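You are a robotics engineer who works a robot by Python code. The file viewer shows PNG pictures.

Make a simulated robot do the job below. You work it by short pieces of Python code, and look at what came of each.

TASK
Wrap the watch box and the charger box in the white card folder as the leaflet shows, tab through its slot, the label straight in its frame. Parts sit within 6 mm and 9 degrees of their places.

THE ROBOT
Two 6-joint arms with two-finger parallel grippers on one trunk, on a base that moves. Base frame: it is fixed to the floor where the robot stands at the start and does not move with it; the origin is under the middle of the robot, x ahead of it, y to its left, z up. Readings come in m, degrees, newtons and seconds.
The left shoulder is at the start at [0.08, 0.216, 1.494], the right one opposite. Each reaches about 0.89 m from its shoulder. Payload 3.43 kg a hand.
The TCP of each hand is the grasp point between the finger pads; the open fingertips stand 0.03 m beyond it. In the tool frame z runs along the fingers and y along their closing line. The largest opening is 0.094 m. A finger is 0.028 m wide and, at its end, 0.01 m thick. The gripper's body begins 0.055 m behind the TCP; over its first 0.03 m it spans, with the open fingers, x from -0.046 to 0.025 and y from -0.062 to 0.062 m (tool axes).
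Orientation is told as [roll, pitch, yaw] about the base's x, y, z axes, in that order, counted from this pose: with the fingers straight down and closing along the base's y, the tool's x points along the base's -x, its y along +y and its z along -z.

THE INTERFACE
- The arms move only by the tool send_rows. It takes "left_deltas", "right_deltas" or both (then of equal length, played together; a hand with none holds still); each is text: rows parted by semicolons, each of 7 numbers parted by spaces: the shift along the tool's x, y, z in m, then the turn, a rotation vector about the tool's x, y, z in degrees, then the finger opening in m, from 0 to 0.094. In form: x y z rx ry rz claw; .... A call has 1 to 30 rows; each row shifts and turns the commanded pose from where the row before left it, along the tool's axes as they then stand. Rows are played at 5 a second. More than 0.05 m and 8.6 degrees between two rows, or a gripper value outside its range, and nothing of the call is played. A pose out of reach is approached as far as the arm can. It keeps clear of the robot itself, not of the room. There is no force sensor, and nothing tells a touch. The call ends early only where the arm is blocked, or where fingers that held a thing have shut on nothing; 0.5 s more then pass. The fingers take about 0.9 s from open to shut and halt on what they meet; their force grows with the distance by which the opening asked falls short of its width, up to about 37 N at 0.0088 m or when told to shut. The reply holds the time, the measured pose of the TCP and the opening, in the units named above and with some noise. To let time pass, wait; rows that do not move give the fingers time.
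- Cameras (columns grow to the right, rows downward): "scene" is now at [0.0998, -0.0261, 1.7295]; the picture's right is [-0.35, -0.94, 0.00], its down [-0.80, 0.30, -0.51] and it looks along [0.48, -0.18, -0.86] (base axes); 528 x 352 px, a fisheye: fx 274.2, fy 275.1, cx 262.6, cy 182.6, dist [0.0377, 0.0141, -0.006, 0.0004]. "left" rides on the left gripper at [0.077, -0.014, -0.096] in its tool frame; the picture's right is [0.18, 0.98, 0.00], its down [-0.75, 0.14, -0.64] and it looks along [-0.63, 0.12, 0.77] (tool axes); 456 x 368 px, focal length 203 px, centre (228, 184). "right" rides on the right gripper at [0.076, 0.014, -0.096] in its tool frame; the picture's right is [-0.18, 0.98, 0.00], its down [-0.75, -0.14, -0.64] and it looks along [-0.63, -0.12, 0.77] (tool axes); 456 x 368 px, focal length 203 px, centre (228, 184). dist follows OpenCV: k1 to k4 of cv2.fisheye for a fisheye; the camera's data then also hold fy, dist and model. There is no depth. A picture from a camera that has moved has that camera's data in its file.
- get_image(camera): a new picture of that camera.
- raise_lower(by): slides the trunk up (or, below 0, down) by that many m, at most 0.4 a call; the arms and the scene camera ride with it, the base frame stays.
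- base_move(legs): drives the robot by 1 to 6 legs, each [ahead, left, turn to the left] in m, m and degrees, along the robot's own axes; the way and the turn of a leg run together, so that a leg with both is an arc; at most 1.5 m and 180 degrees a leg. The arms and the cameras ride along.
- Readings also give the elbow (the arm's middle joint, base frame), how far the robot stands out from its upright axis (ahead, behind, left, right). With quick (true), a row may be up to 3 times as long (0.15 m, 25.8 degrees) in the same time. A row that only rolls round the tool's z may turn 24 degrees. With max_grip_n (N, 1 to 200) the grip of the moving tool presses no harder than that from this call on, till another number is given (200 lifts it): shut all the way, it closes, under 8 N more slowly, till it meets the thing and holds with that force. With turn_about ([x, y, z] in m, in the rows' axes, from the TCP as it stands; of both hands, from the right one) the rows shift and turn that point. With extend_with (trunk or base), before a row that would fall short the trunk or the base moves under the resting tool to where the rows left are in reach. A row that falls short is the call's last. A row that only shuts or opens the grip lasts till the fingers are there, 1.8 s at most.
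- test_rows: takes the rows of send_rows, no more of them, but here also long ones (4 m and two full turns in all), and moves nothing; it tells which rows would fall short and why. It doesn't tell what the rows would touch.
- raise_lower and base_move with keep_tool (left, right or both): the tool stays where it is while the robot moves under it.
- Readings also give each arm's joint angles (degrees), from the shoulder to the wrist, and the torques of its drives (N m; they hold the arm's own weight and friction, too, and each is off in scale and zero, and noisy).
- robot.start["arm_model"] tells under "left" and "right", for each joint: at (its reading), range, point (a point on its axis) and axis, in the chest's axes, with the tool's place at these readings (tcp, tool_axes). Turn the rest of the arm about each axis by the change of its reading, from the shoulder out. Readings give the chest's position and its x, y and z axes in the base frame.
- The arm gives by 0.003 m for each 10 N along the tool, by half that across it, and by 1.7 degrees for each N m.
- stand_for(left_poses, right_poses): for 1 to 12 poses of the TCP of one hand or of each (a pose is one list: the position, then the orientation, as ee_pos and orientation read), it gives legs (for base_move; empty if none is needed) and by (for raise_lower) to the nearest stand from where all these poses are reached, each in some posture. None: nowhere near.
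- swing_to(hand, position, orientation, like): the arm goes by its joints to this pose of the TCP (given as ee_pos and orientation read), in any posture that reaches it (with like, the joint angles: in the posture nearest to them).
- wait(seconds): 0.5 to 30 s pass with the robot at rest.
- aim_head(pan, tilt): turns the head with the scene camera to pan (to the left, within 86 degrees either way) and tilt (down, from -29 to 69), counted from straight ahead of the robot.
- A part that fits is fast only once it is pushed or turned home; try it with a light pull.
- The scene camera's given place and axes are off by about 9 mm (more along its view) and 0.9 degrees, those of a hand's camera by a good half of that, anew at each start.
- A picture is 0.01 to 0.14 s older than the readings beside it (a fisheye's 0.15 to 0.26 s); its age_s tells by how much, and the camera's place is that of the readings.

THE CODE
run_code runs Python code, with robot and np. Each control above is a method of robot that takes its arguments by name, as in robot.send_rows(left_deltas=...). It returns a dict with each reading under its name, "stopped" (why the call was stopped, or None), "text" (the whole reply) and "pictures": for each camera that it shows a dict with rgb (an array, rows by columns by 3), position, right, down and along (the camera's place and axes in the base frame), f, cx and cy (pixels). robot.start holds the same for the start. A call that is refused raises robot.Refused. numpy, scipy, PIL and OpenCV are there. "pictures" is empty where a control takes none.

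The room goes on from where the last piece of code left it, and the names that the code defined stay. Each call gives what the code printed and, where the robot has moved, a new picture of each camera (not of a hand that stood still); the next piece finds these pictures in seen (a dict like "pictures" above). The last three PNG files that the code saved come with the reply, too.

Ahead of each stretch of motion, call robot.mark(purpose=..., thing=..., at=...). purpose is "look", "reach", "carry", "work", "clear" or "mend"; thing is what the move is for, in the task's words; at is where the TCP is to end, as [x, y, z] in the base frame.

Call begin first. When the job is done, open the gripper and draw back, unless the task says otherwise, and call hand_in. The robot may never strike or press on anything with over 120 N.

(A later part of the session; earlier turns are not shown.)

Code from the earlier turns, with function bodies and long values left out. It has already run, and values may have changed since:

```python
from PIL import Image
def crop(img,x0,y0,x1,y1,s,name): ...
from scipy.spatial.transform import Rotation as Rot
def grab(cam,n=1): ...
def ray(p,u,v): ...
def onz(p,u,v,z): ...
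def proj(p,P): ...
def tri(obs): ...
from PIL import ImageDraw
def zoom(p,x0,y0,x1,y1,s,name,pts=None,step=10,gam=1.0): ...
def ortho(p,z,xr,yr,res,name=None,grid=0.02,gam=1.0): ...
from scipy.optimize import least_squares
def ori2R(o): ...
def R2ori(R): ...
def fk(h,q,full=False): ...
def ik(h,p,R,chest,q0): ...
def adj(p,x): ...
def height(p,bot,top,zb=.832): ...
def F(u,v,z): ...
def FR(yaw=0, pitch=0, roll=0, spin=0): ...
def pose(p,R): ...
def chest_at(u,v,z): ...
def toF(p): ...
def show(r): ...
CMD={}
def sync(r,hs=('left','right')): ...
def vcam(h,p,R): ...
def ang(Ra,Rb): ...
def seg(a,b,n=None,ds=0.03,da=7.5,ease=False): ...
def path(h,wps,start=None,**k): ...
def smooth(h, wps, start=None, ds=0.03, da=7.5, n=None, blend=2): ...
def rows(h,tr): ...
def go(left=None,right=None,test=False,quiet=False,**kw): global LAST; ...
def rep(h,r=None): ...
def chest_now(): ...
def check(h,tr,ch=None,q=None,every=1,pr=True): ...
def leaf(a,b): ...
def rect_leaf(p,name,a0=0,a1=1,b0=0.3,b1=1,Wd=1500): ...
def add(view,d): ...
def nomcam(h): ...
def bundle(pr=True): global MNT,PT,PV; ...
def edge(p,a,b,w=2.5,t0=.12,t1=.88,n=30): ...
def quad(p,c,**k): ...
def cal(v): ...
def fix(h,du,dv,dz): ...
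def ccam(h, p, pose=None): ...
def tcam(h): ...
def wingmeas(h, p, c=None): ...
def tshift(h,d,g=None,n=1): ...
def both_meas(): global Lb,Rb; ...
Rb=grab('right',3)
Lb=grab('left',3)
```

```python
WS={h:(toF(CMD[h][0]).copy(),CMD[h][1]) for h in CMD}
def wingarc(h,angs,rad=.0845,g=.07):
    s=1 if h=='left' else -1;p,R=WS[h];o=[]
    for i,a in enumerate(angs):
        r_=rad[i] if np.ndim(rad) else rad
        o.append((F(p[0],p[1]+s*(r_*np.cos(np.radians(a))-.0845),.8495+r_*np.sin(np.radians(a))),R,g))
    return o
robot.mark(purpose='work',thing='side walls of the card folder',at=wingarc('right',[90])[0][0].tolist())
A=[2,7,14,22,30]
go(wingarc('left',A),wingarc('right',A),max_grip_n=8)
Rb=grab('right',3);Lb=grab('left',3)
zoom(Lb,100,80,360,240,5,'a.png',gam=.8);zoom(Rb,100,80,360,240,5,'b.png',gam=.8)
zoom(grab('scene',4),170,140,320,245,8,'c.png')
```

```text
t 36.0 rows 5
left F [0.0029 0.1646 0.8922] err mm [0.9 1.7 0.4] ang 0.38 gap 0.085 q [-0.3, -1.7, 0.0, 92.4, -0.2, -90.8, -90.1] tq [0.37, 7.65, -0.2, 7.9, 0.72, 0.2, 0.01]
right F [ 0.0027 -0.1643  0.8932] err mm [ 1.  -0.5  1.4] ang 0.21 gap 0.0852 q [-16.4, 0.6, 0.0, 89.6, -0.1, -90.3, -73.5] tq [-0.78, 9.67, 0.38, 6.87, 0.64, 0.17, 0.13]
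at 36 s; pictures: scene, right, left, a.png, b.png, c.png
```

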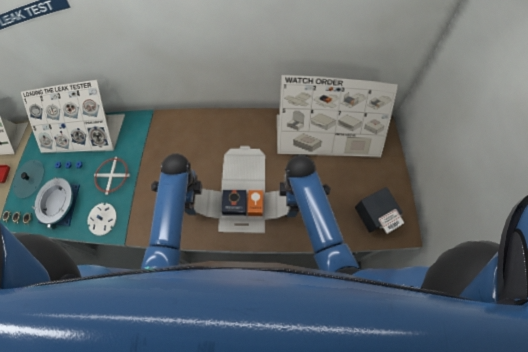

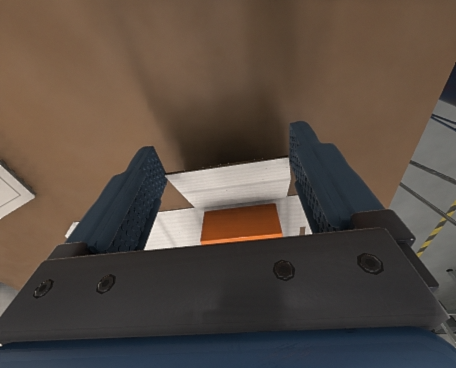

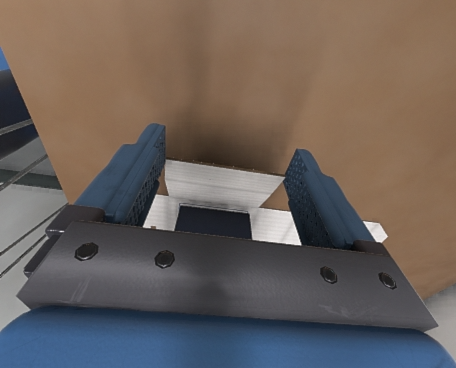

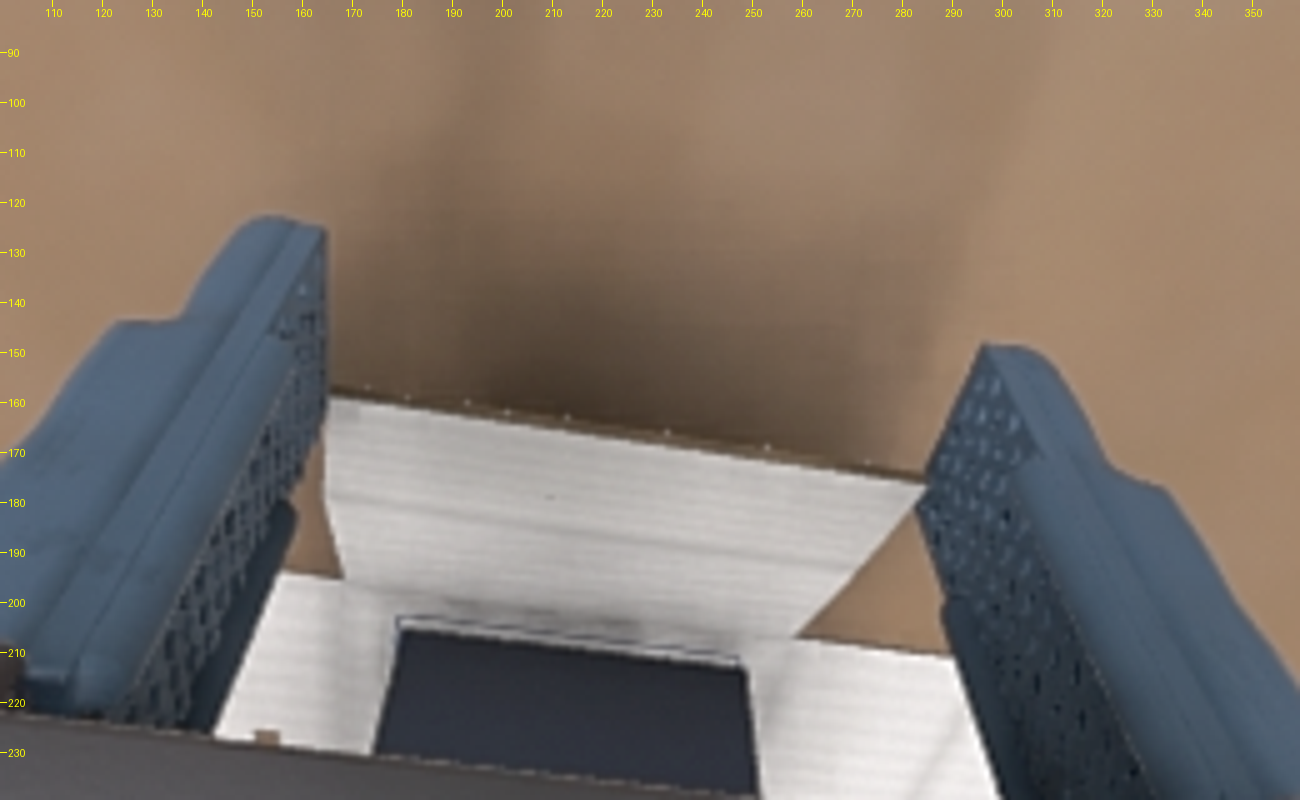

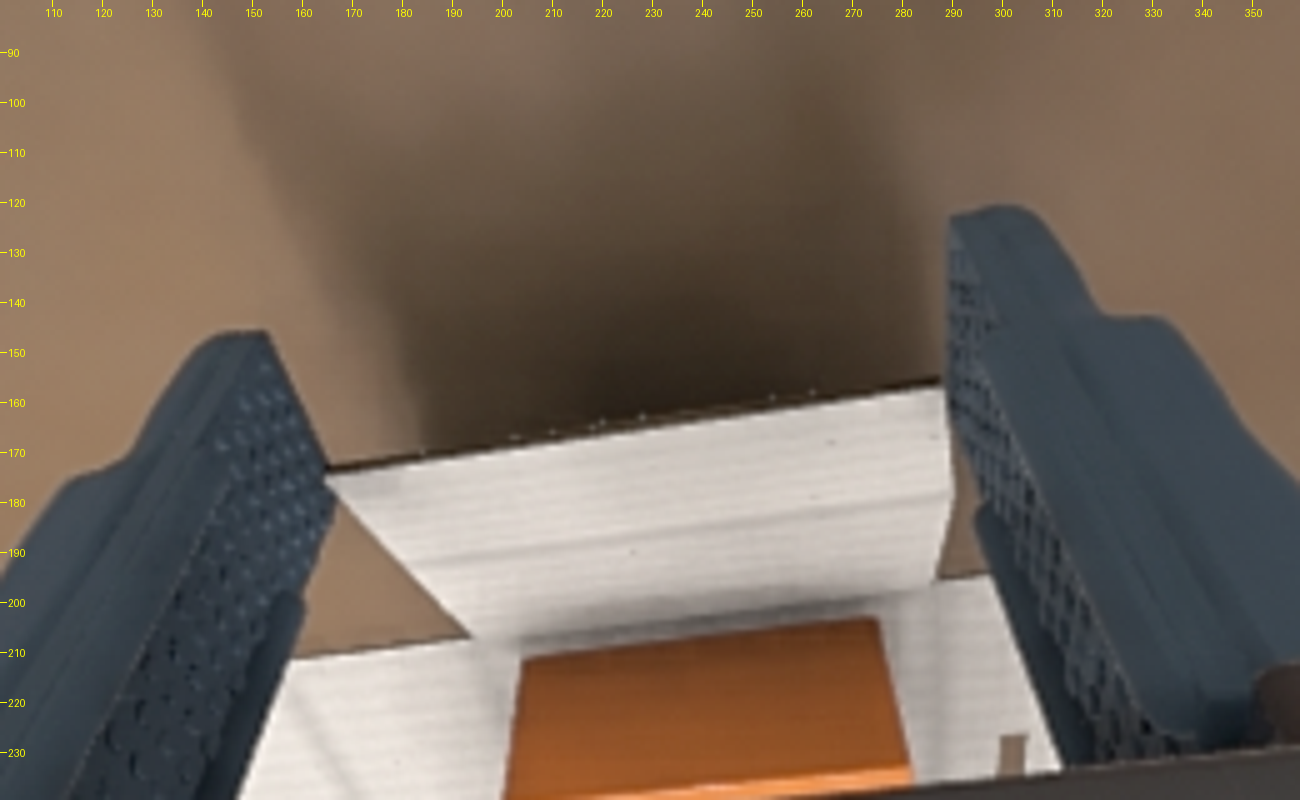

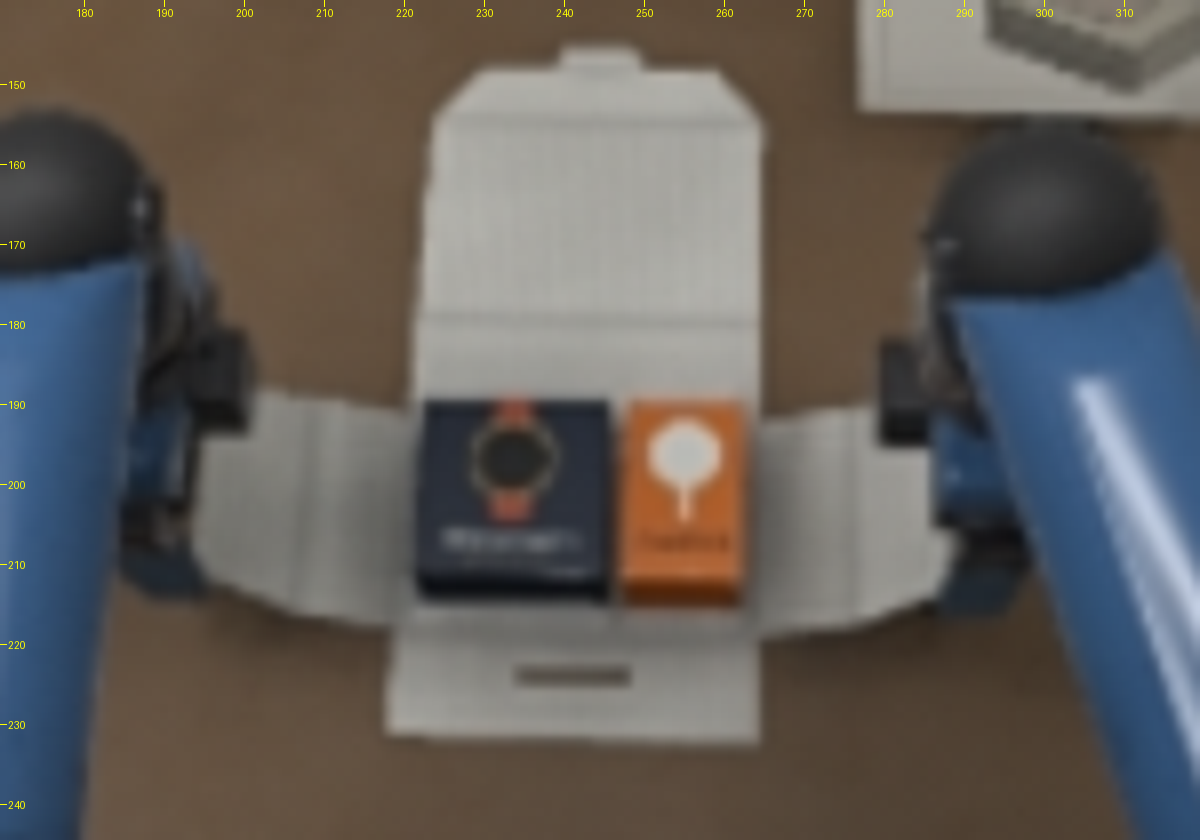

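```python
ZC=.821;ZTAB=.8196
DIM=dict(a=.0497,b=.0777,hs=.0435,lf=.050,we=.0413,hf=.046,hb=.0485,ll=.104,fl=.029,tl=.012)
ST=dict(u=.0039,v=-.00015,yaw=-.2,z=0.,L1=0,L2=0,R1=0,R2=0,f=0,b=0,lid=0,fl=0,tab=0)
def model(st=None,D=None):
    s=dict(ST);s.update(st or {});D=D or DIM;a,b=D['a'],D['b'];M={};rad=np.radians
    for n,sg in(('L',1),('R',-1)):
        d=lambda t:np.array([0,sg*np.cos(rad(t)),np.sin(rad(t))])
        p0=np.array([0,sg*b,0]);p1=p0+D['hs']*d(s[n+'1']);p2=p1+D['lf']*d(s[n+'1']+s[n+'2'])
        for k,kk,su in(('n','F',-1),('f','B',1)):
            M['b'+kk+n]=p0+[su*a,0,0];M['w%sc_%s'%(n,k)]=p1+[su*a,0,0];M['w%se_%s'%(n,k)]=p2+[su*D['we'],0,0]
        df=np.array([-np.cos(rad(s['f'])),0,np.sin(rad(s['f']))])
        M['fw'+n]=np.array([-a,sg*b,0])+D['hf']*df
        M['slot0'+n]=np.array([-a,sg*.0243,0])+.016*df;M['slot1'+n]=np.array([-a,sg*.0243,0])+.0226*df
        p=np.array([a,0,0]);t=0
        for key,L,w,nm in(('b',D['hb'],b,'lidc'),('lid',D['ll'],b,'flapc'),('fl',D['fl'],.0565,'flape'),('tab',D['tl'],.0172,'tab1')):
            t+=s[key];p=p+L*np.array([np.cos(rad(t)),0,np.sin(rad(t))]);M[nm+n]=p+[0,sg*w,0]
            if nm=='flape': M['tab0'+n]=p+[0,sg*.0213,0]
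    Rz=Rot.from_euler('z',s['yaw'],degrees=True).as_matrix()
    return {k:F(*(Rz@x+[s['u'],s['v'],ZC+s['z']])) for k,x in M.items()}
POLY=[['bFL','bBL','bBR','bFR'],['bFL','wLc_n','wLc_f','bBL'],['wLc_n','wLe_n','wLe_f','wLc_f'],['bFR','wRc_n','wRc_f','bBR'],['wRc_n','wRe_n','wRe_f','wRc_f'],['bFL','fwL','fwR','bFR'],['slot0L','slot1L','slot1R','slot0R'],['bBL','lidcL','lidcR','bBR'],['lidcL','flapcL','flapcR','lidcR'],['flapcL','flapeL','flapeR','flapcR'],['tab0L','tab1L','tab1R','tab0R']]
def over(cam,box,s,name,st=None,gam=.8,polys=None,extra=None,step=20):
    zoom(cam,*box,s,name,gam=gam,step=step);im=Image.open(name);d=ImageDraw.Draw(im);M=model(st)
    def ln(A,B,col):
        X=A+np.linspace(0,1,14)[:,None]*(B-A);X=X[(X-cam['position'])@cam['along']>.01]
        if len(X)<2: return
        uv=(proj(cam,X)-box[:2]+.5)*s
        for u,v in uv: d.ellipse([u-1,v-1,u+1,v+1],fill=col)
    for i,pl in enumerate(POLY):
        if polys is not None and i not in polys: continue
        for j in range(4): ln(M[pl[j]],M[pl[j-1]],(0,200,0))
    for pl in extra or []:
        for j in range(len(pl)): ln(np.array(pl[j]),np.array(pl[j-1]),(255,0,255))
    im.save(name)
def fit(obs,keys,apply=True):
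    def f(x):
        M=model(dict(zip(keys,x)));return np.concatenate([proj(c,M[k])[0]-uv for c,d in obs for k,uv in d.items()])
    s=least_squares(f,[ST[k] for k in keys],x_scale=[.001 if k in'uvz' else 1 for k in keys],diff_step=None)
    r=dict(zip(keys,map(float,s.x)));print({k:round(v,4) for k,v in r.items()},'res',s.fun.round(1))
    if apply: ST.update(r)
def look(n=3):
    global Lc,Rc_,Sc
    Lc=adj(grab('left',n),MNT['left']);Rc_=adj(grab('right',n),MNT['right']);Sc=adj(grab('scene',n+2),MNT['scene'])
look();ST.update(L1=30,R1=30)
fit([(Lc,{'wLe_n':(165.2,158.3),'wLe_f':(284.5,176.7),'wLc_n':(164.2,179.3),'wLc_f':(270.3,194),'bFL':(168,195.3),'bBL':(258.3,206.7)})],['u','v','z','L1','L2'],False)
fit([(Rc_,{'wRe_n':(288,156.7),'wRe_f':(164.4,174.4),'wRc_n':(290.2,177.5),'wRc_f':(180.7,192.6),'bFR':(286.8,195.3),'bBR':(194,207.3)})],['u','v','z','R1','R2'],False)
```

```text
{'u': 0.0023, 'v': -0.0002, 'z': -0.0008, 'L1': 27.7502, 'L2': 6.6091} res [ 0.2  0.1  0.1 -0.  -0.6 -0.3  0.6  0.2  0.6 -0.1 -1.   0.2]
{'u': 0.0034, 'v': 0.0008, 'z': 0.0005, 'R1': 25.455, 'R2': 9.3159} res [ 0.  -0.3 -0.1  0.3  0.4  0.  -0.4 -0.2 -0.7  0.4  1.  -0.3]
at 36 s; pictures: none, as the robot has not moved
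```

```python
A=[36,46,56,66,75,80]
go(wingarc('left',A),wingarc('right',A))
look();ST.update(L1=77,R1=77,L2=7,R2=7)
over(Lc,[100,80,360,240],5,'a.png');over(Rc_,[100,80,360,240],5,'b.png');over(Sc,[170,140,320,245],8,'c.png')
```

```text
STOPPED time: 38.4
left_ee_pos: [0.5987, 0.1745, 0.9331]
left_orientation: [0.3, 0.1, -77.1]
left_finger_gap: 0.0731
left_joint angles: [-10.1, -1.4, 0.0, 99.4, -0.1, -97.8, -80.1]
left_joint torques: [0.77, 8.11, -0.16, 7.34, 0.27, -0.19, -0.01]
left_elbow: [0.278, 0.1556, 1.1292]
right_ee_pos: [0.647, -0.0308, 0.9317]
right_orientation: [0.1, 0.1, 102.6]
right_finger_gap: 0.0827
right_joint angles: [-24.9, 3.6, 0.0, 93.6, 0.0, -97.3, -64.6]
right_joint torques: [0.25, 11.28, 0.25, 6.64, 0.19, -0.1, 0.07]
right_elbow: [0.3933, -0.225, 1.1346]
left joints allow a turn about the tool's z of: [90.0, -250.0]
right joints allow a turn about the tool's z of: [230.0, -100.0]
trunk travel left (down, up): [-0.825, 0.015]
robot x, y, heading: [0.2181, -0.0725, 13.1]
stands out: [0.481, 0.388, 0.367, 0.367]
chest position: [0.2206, -0.0715, 1.4939]
chest axes: [[0.9744, 0.2246, -0.0002], [-0.2246, 0.9744, -0.0001], [0.0002, 0.0001, 1.0]]
head pan, tilt: [0.0, 64.9]
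stopped in row 6 (left hand): the held thing left the tool; the commanded pose is now the measured one
t 38.4 rows 6
left F [0.0025 0.106  0.9331] err mm [0.5 1.6 0.4] ang 0.35 gap 0.0731 q [-10.1, -1.4, 0.0, 99.4, -0.1, -97.8, -80.1] tq [0.77, 8.11, -0.16, 7.34, 0.27, -0.19, -0.01]
right F [ 0.0036 -0.1049  0.9317] err mm [ 1.9  0.4 -1. ] ang 0.2 gap 0.0827 q [-24.9, 3.6, 0.0, 93.6, 0.0, -97.3, -64.6] tq [0.25, 11.28, 0.25, 6.64, 0.19, -0.1, 0.07]
at 39 s; pictures: scene, right, left, a.png, b.png, c.png
```

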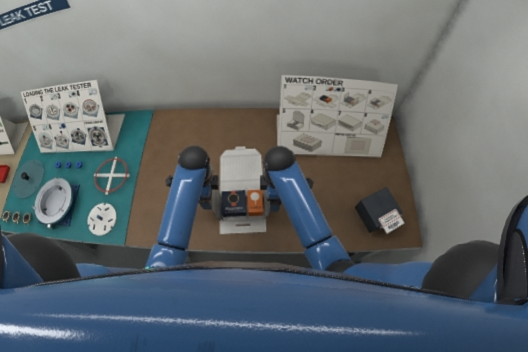

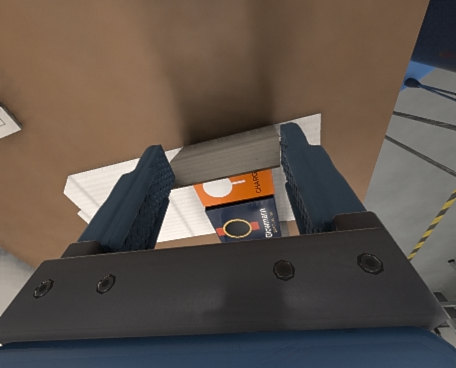

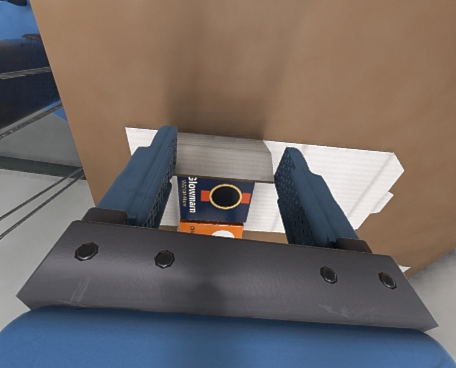

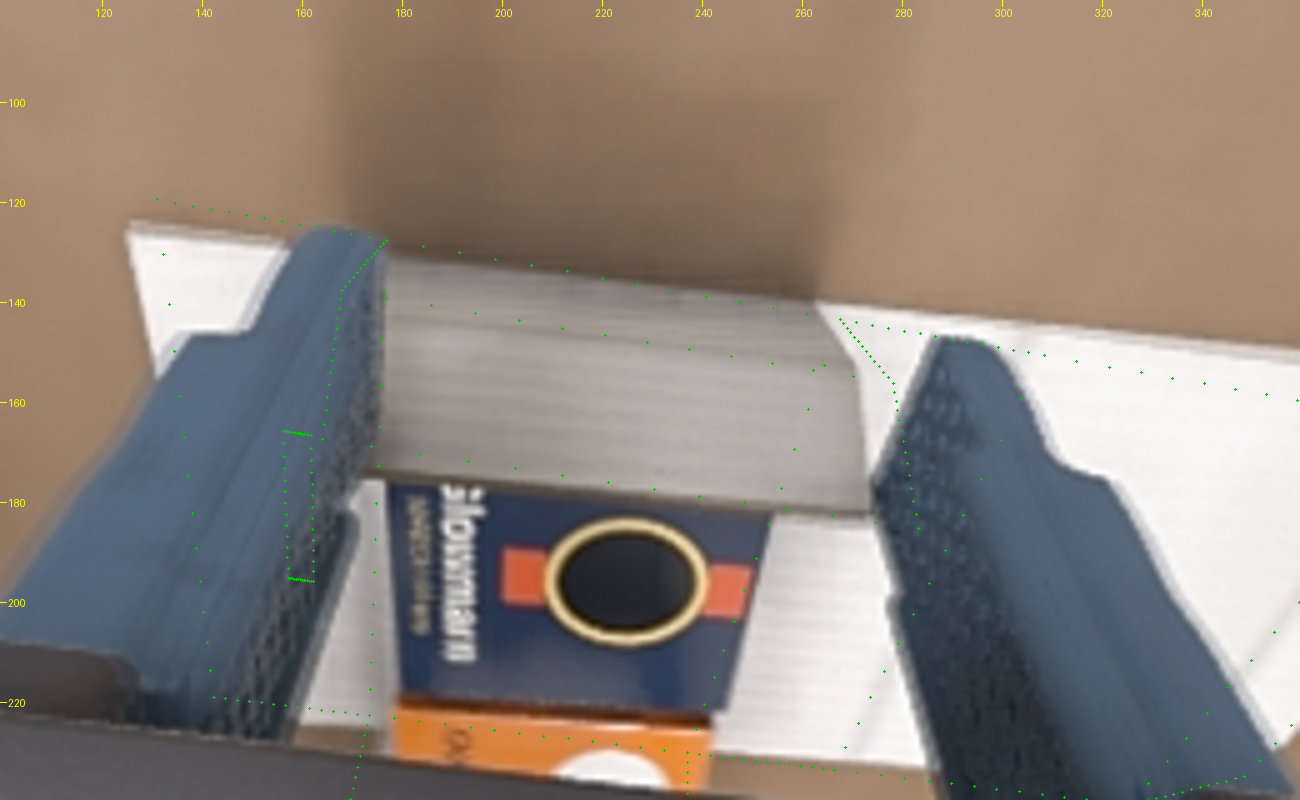

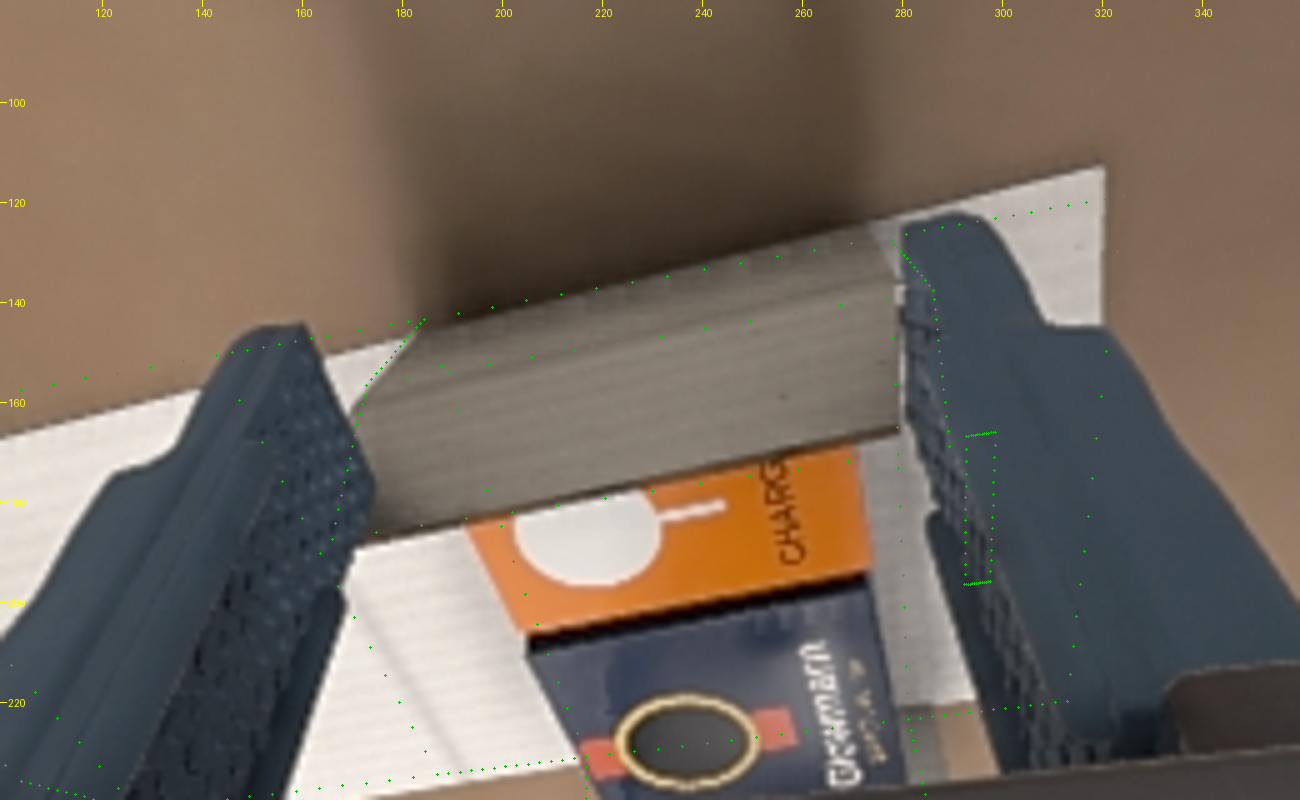

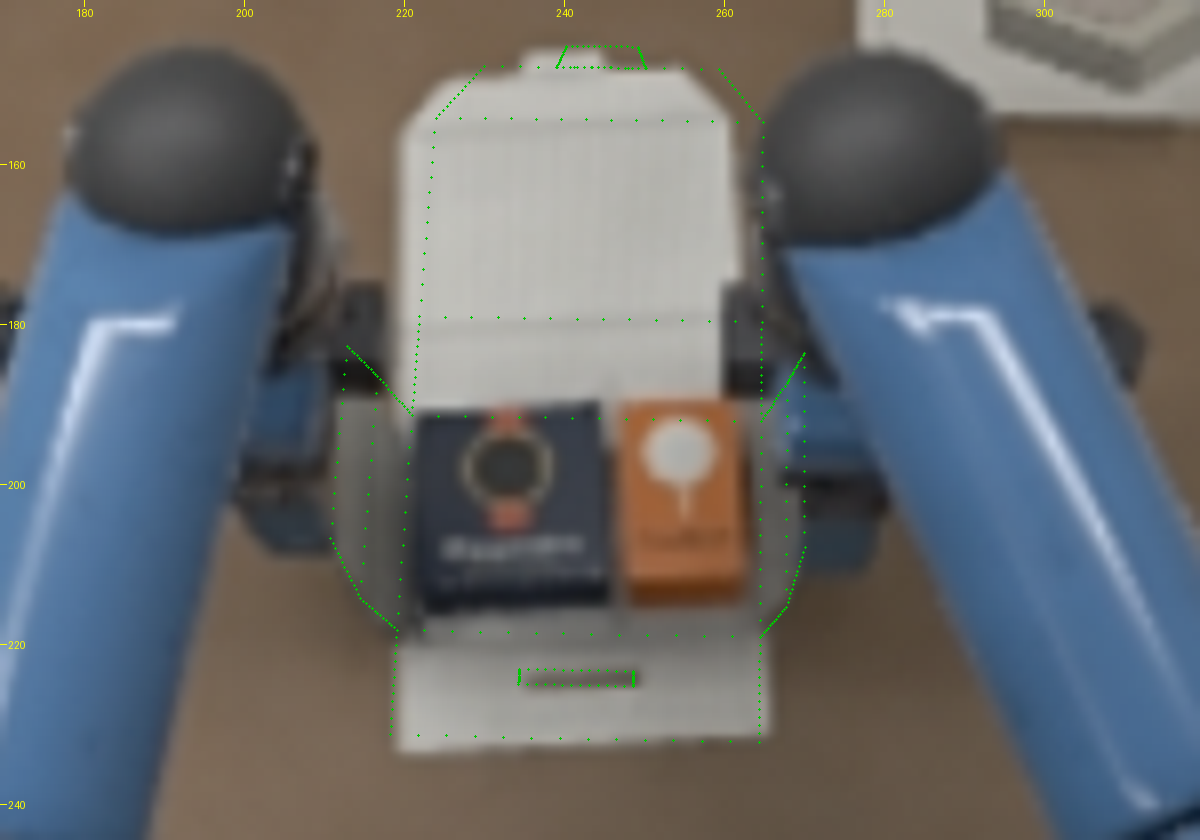

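```python
look();ST.update(yaw=3.8,u=.002)
over(Lc,[110,100,420,250],4,'a.png');over(Rc_,[50,100,360,250],4,'b.png');over(Sc,[170,140,320,245],8,'c.png')
```

```text
at 39 s; pictures: a.png, b.png, c.png
```

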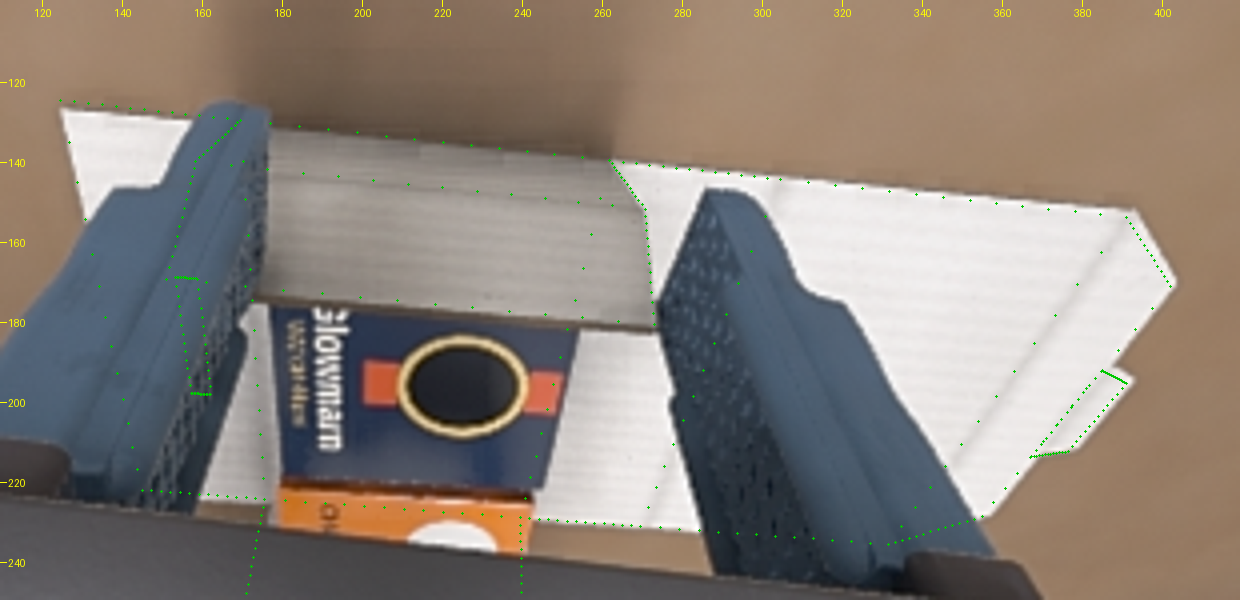

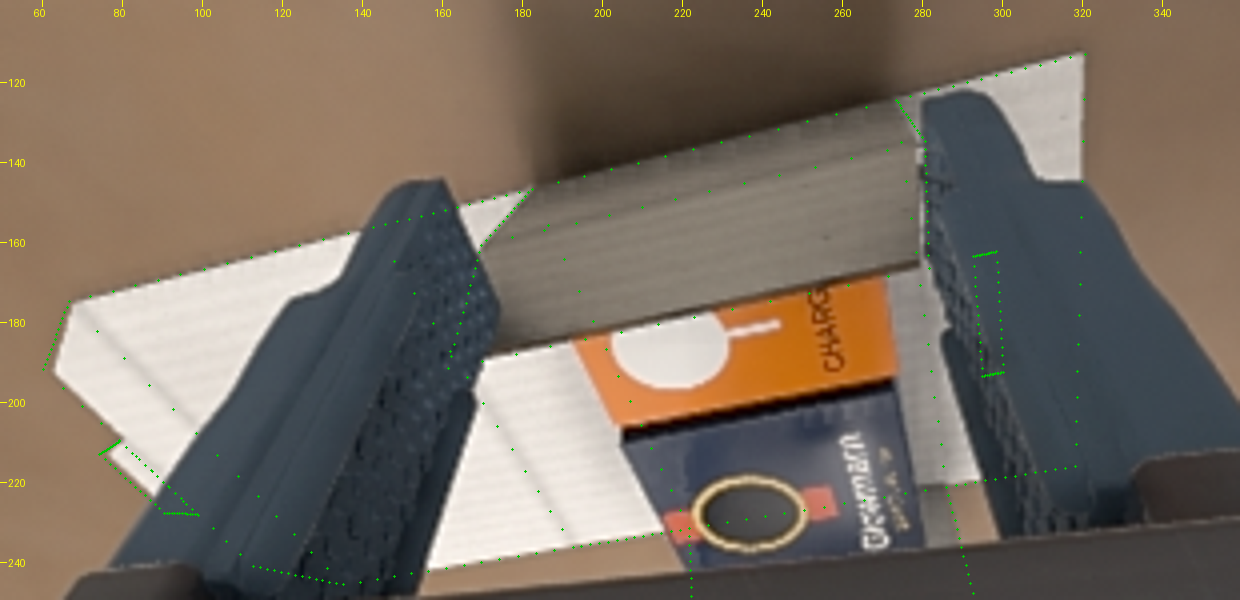

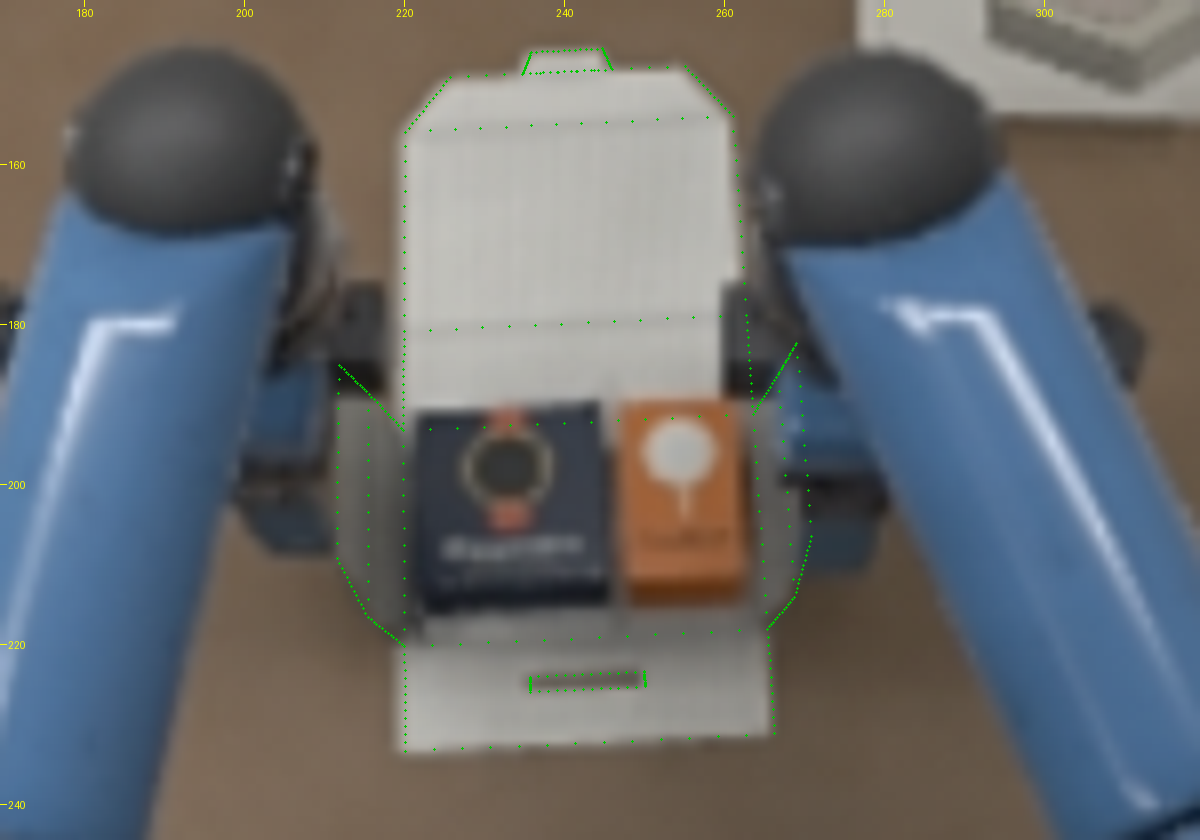

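```python
fit([(Lc,{'fwL':(124.4,126.3),'bBL':(262,139.5),'flapcL':(393.3,152),'wLc_f':(270.7,151.5),'wLe_f':(273.5,182.3)}),(Rc_,{'fwR':(320.3,112.6),'bBR':(182.8,146.3),'bFR':(273,124),'flapcR':(67.7,175.3),'wRc_n':(278.3,134),'wRe_n':(279,166)})],['u','v','yaw','L1','L2','R1','R2'])
fix('left',.8,1.2,0);fix('right',1.3,.3,0)
def G(u,v,z):
    x=Rot.from_euler('z',ST['yaw'],degrees=True).apply([u/1000,v/1000,0]);return F(x[0]+ST['u'],x[1]+ST['v'],ZC+z/1000)
def toG(p):
    x=toF(p)-[ST['u'],ST['v'],ZC];return Rot.from_euler('z',-ST['yaw'],degrees=True).apply(x)*1000
def GR(yaw=0,**k): return FR(yaw=yaw+ST['yaw'],**k)
def tip(pt,R,off=(0,0,30)):  # TCP that puts the tool point off (mm) at pt
    return pt-R@np.array(off)/1000
SG={'left':1,'right':-1}
def wingpose(h,v,z,g=.05,off=(0,0,30),lean=0):
    s=SG[h];R=GR(spin=-90*s,roll=-lean*s);return (tip(G(0,s*v,z),R,off),R,g)
robot.mark(purpose='work',thing='side walls of the card folder',at=wingpose('right',78,80)[0].tolist())
T={h:path(h,[wingpose(h,104,82)+(dict(n=2),),wingpose(h,78,81)+(dict(n=4),)]) for h in SG}
go(T['left'],T['right'],max_grip_n=20)
look();ST.update(L1=97,R1=97)
over(Lc,[110,60,420,250],4,'a.png');over(Rc_,[50,60,360,250],4,'b.png');over(Sc,[170,140,320,245],8,'c.png')
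```

```text
{'u': 0.0026, 'v': -0.0002, 'yaw': 4.2658, 'L1': 77.1759, 'L2': 8.2365, 'R1': 76.0526, 'R2': 8.3284} res [ 0.4 -0.9  0.1 -0.1 -1.3  0.7  0.1  0.1 -1.  -0.3 -0.7 -0.1 -1.2  1.  -0.7  0.4 -0.8  0.9  0.6 -0.1  0.4 -0.1]
t 40.6 rows 6
left F [-0.0039  0.0764  0.9334] err mm [-0.7 -1.2  1.4] ang 0.55 gap 0.0497 q [-15.1, -1.4, 0.0, 99.4, -0.4, -97.5, -70.8] tq [0.52, 8.34, -0.11, 7.85, 0.43, -0.2, 0.0]
right F [ 0.0071 -0.077   0.9323] err mm [-1.3  0.9  0.3] ang 0.3 gap 0.0506 q [-28.2, 6.2, 0.0, 90.3, -0.2, -96.7, -65.7] tq [0.39, 12.2, -0.08, 6.67, 0.22, 0.21, 0.1]
at 41 s; pictures: scene, right, left, a.png, b.png, c.png
```

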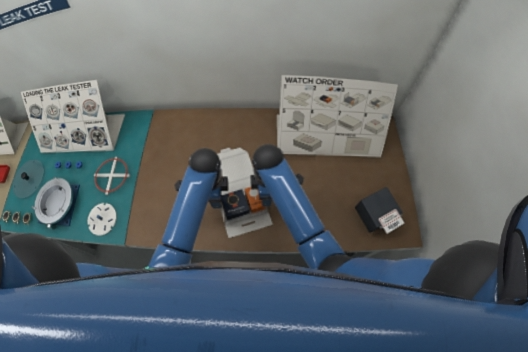

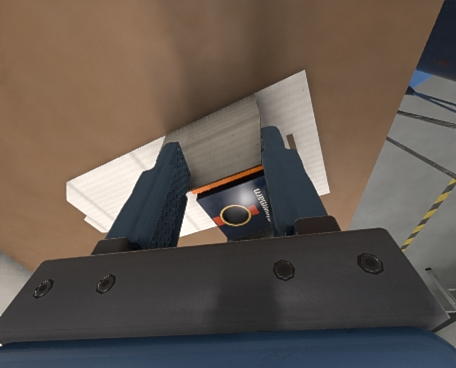

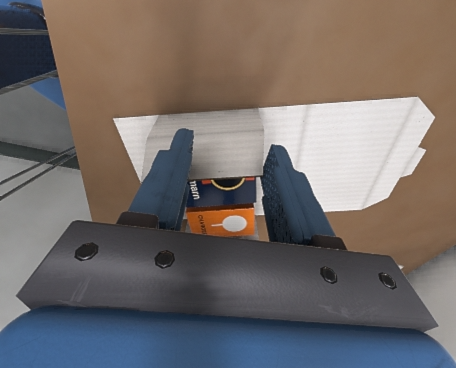

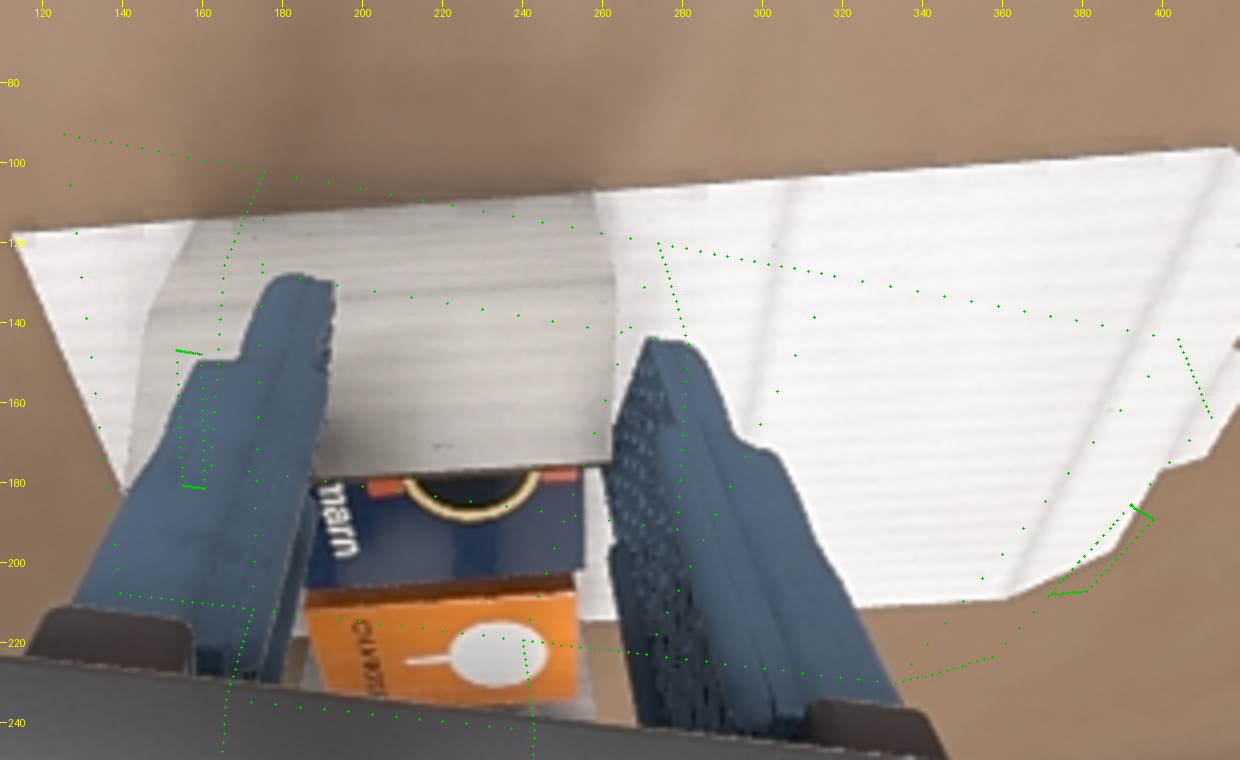

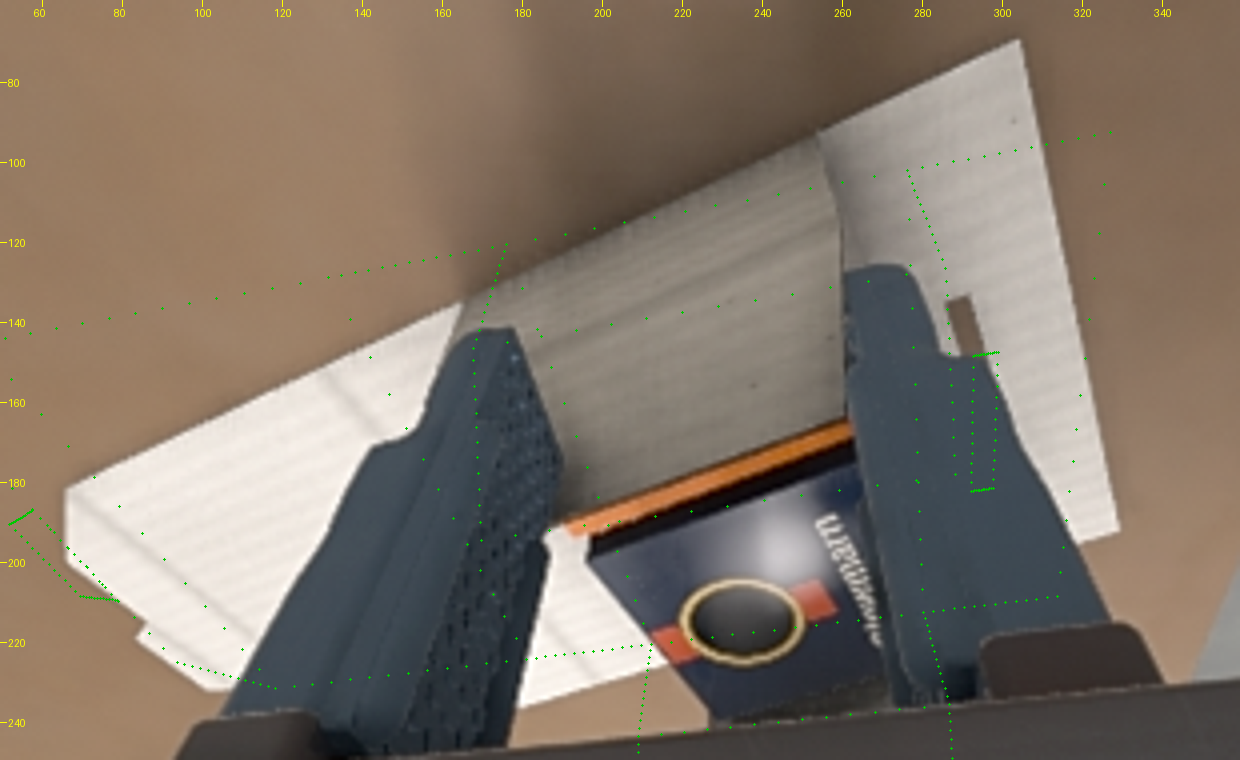

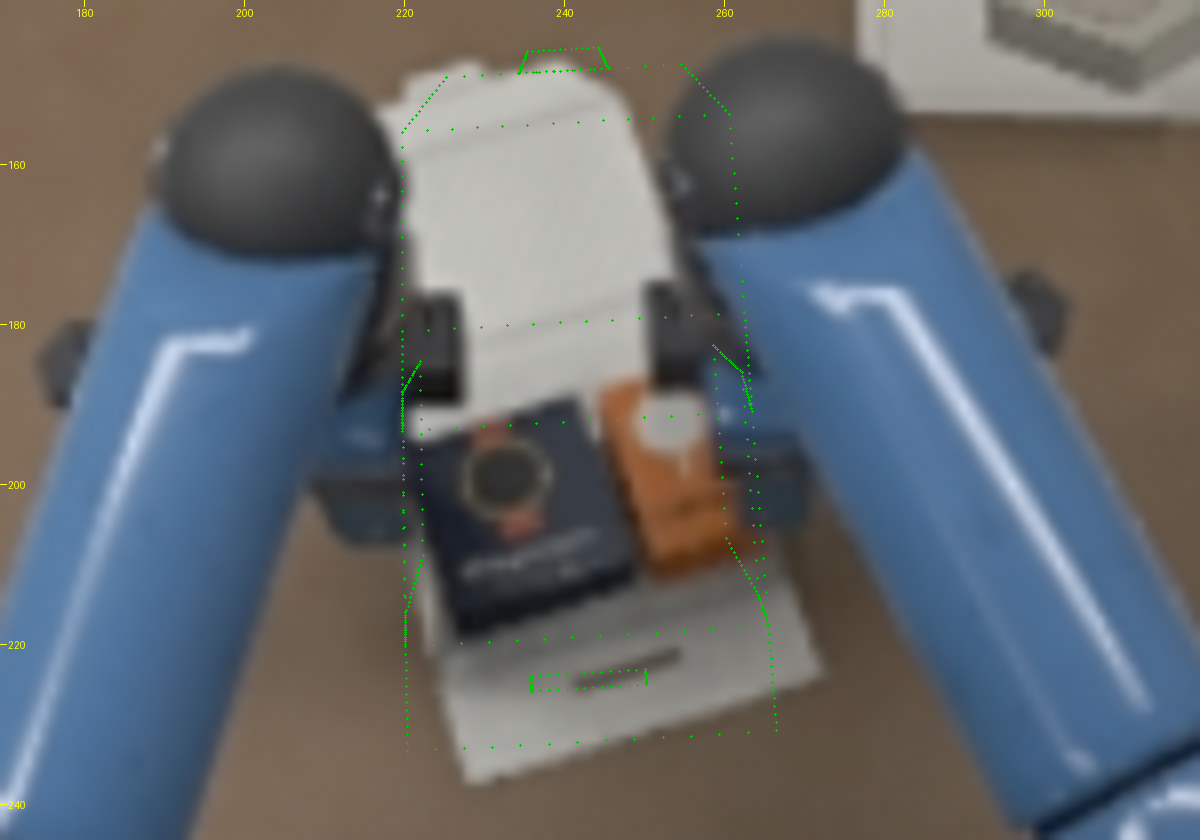

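```python
fit([(Lc,{'fwL':(112,117.7),'bFL':(158,114),'bBL':(258,107),'flapcL':(417.5,96),'wLc_f':(263,129.3),'wLc_n':(146.3,137.5)}),(Rc_,{'fwR':(304.6,69.2),'fwL':(329.3,192),'bBR':(164.6,135),'bFR':(254,92.6),'flapcR':(65.3,182),'wRc_n':(259.5,115.5)})],['u','v','yaw','L1','R1'])
def fit2(obs,lines,keys,apply=True,prior=None):
    # obs: points; lines: (cam, keyA, keyB, pixel on that edge)
    def f(x):
        M=model(dict(zip(keys,x)));o=[proj(c,M[k])[0]-uv for c,d in obs for k,uv in d.items()]
        for c,a,b,uv in lines:
            n=np.cross(M[a]-c['position'],M[b]-c['position']);o.append([c['f']*ray(c,*uv)@n/np.linalg.norm(n)])
        return np.concatenate(o)
    s=least_squares(f,[ST[k] for k in keys],x_scale=[.001 if k in'uvz' else 1 for k in keys])
    r=dict(zip(keys,map(float,s.x)));print({k:round(v,4) for k,v in r.items()},'res',s.fun.round(1))
    if apply: ST.update(r)
fit2([],[(Lc,'wLe_n','wLe_f',(225,177.8)),(Rc_,'wRe_n','wRe_f',(225,178))],['L2','R2'])
over(Lc,[110,60,420,250],4,'a.png');over(Rc_,[50,60,360,250],4,'b.png')
for h in SG: print(toG(CMD[h][0]))
```

```text
{'u': 0.0027, 'v': -0.0013, 'yaw': 18.5769, 'L1': 93.8343, 'R1': 94.7006} res [-0.   0.3 -0.8  1.  -0.9  1.2 -1.6  1.5  0.5  0.5 -1.3 -0.  -1.2  1.5 -0.7  0.9  0.2  0.9 -0.9  1.7  0.7  0.4  0.  -0. ]
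{'L2': 7.7094, 'R2': 6.6831} res [ 0. -0.]
[ 19.5648  76.6228 111.    ]
[-18.9963 -74.5362 111.    ]
at 41 s; pictures: a.png, b.png
```

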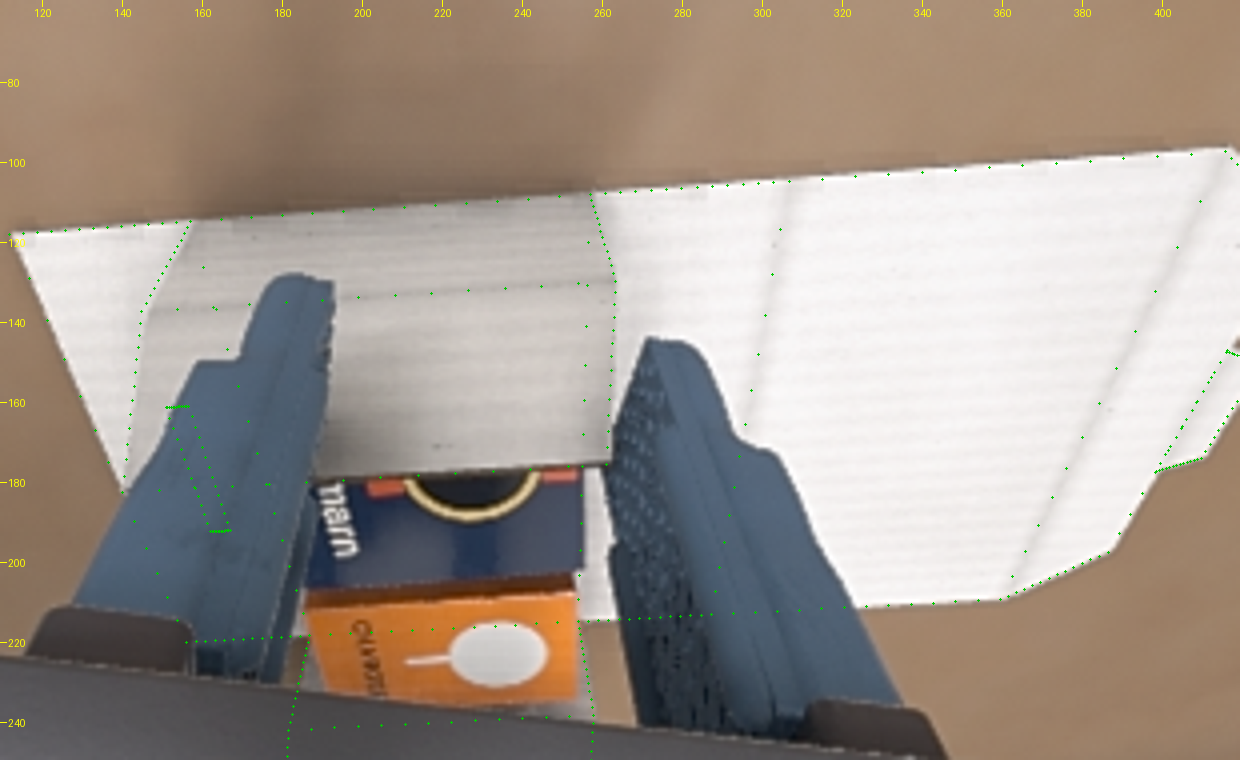

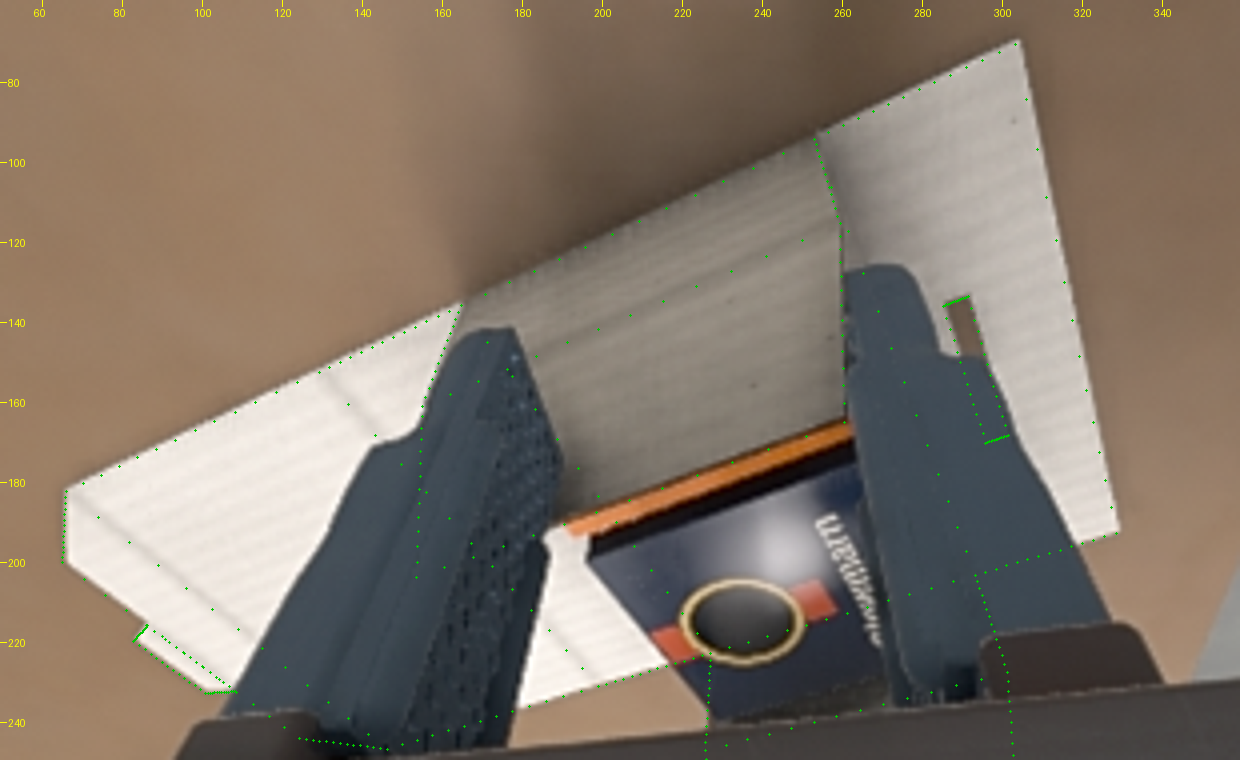

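```python
robot.mark(purpose='reach',thing='side flaps of the card folder',at=wingpose('right',97,100)[0].tolist())
T={}
for h,s in SG.items():
    p=toG(CMD[h][0]);R=CMD[h][1]
    T[h]=path(h,[(G(p[0]+2*s,p[1]+24*s,p[2]+1),R,.05,dict(n=2)),(G(p[0]+2*s,p[1]+30*s,p[2]+19),R,.05,dict(n=2)),wingpose(h,98,100)+(dict(n=3),)])
go(T['left'],T['right'])
look();ST.update(L1=79,R1=79,L2=0,R2=0)
over(Lc,[110,60,420,250],4,'a.png');over(Rc_,[50,60,360,250],4,'b.png');over(Sc,[170,140,320,245],8,'c.png')
```

```text
t 42.5 rows 7
left F [-0.0284  0.0915  0.9513] err mm [ 0.1 -0.1  0.3] ang 0.4 gap 0.0494 q [-13.7, -5.5, 0.0, 107.0, -0.3, -101.3, -57.7] tq [0.92, 7.24, -0.21, 7.72, 0.22, -0.05, 0.02]
right F [ 0.0345 -0.095   0.9511] err mm [ 0.6 -0.9  0.1] ang 0.42 gap 0.0507 q [-24.5, 8.9, 0.0, 90.4, 0.0, -99.3, -83.8] tq [0.13, 12.12, 0.24, 6.36, 0.07, -0.22, 0.11]
at 42 s; pictures: scene, right, left, a.png, b.png, c.png
```

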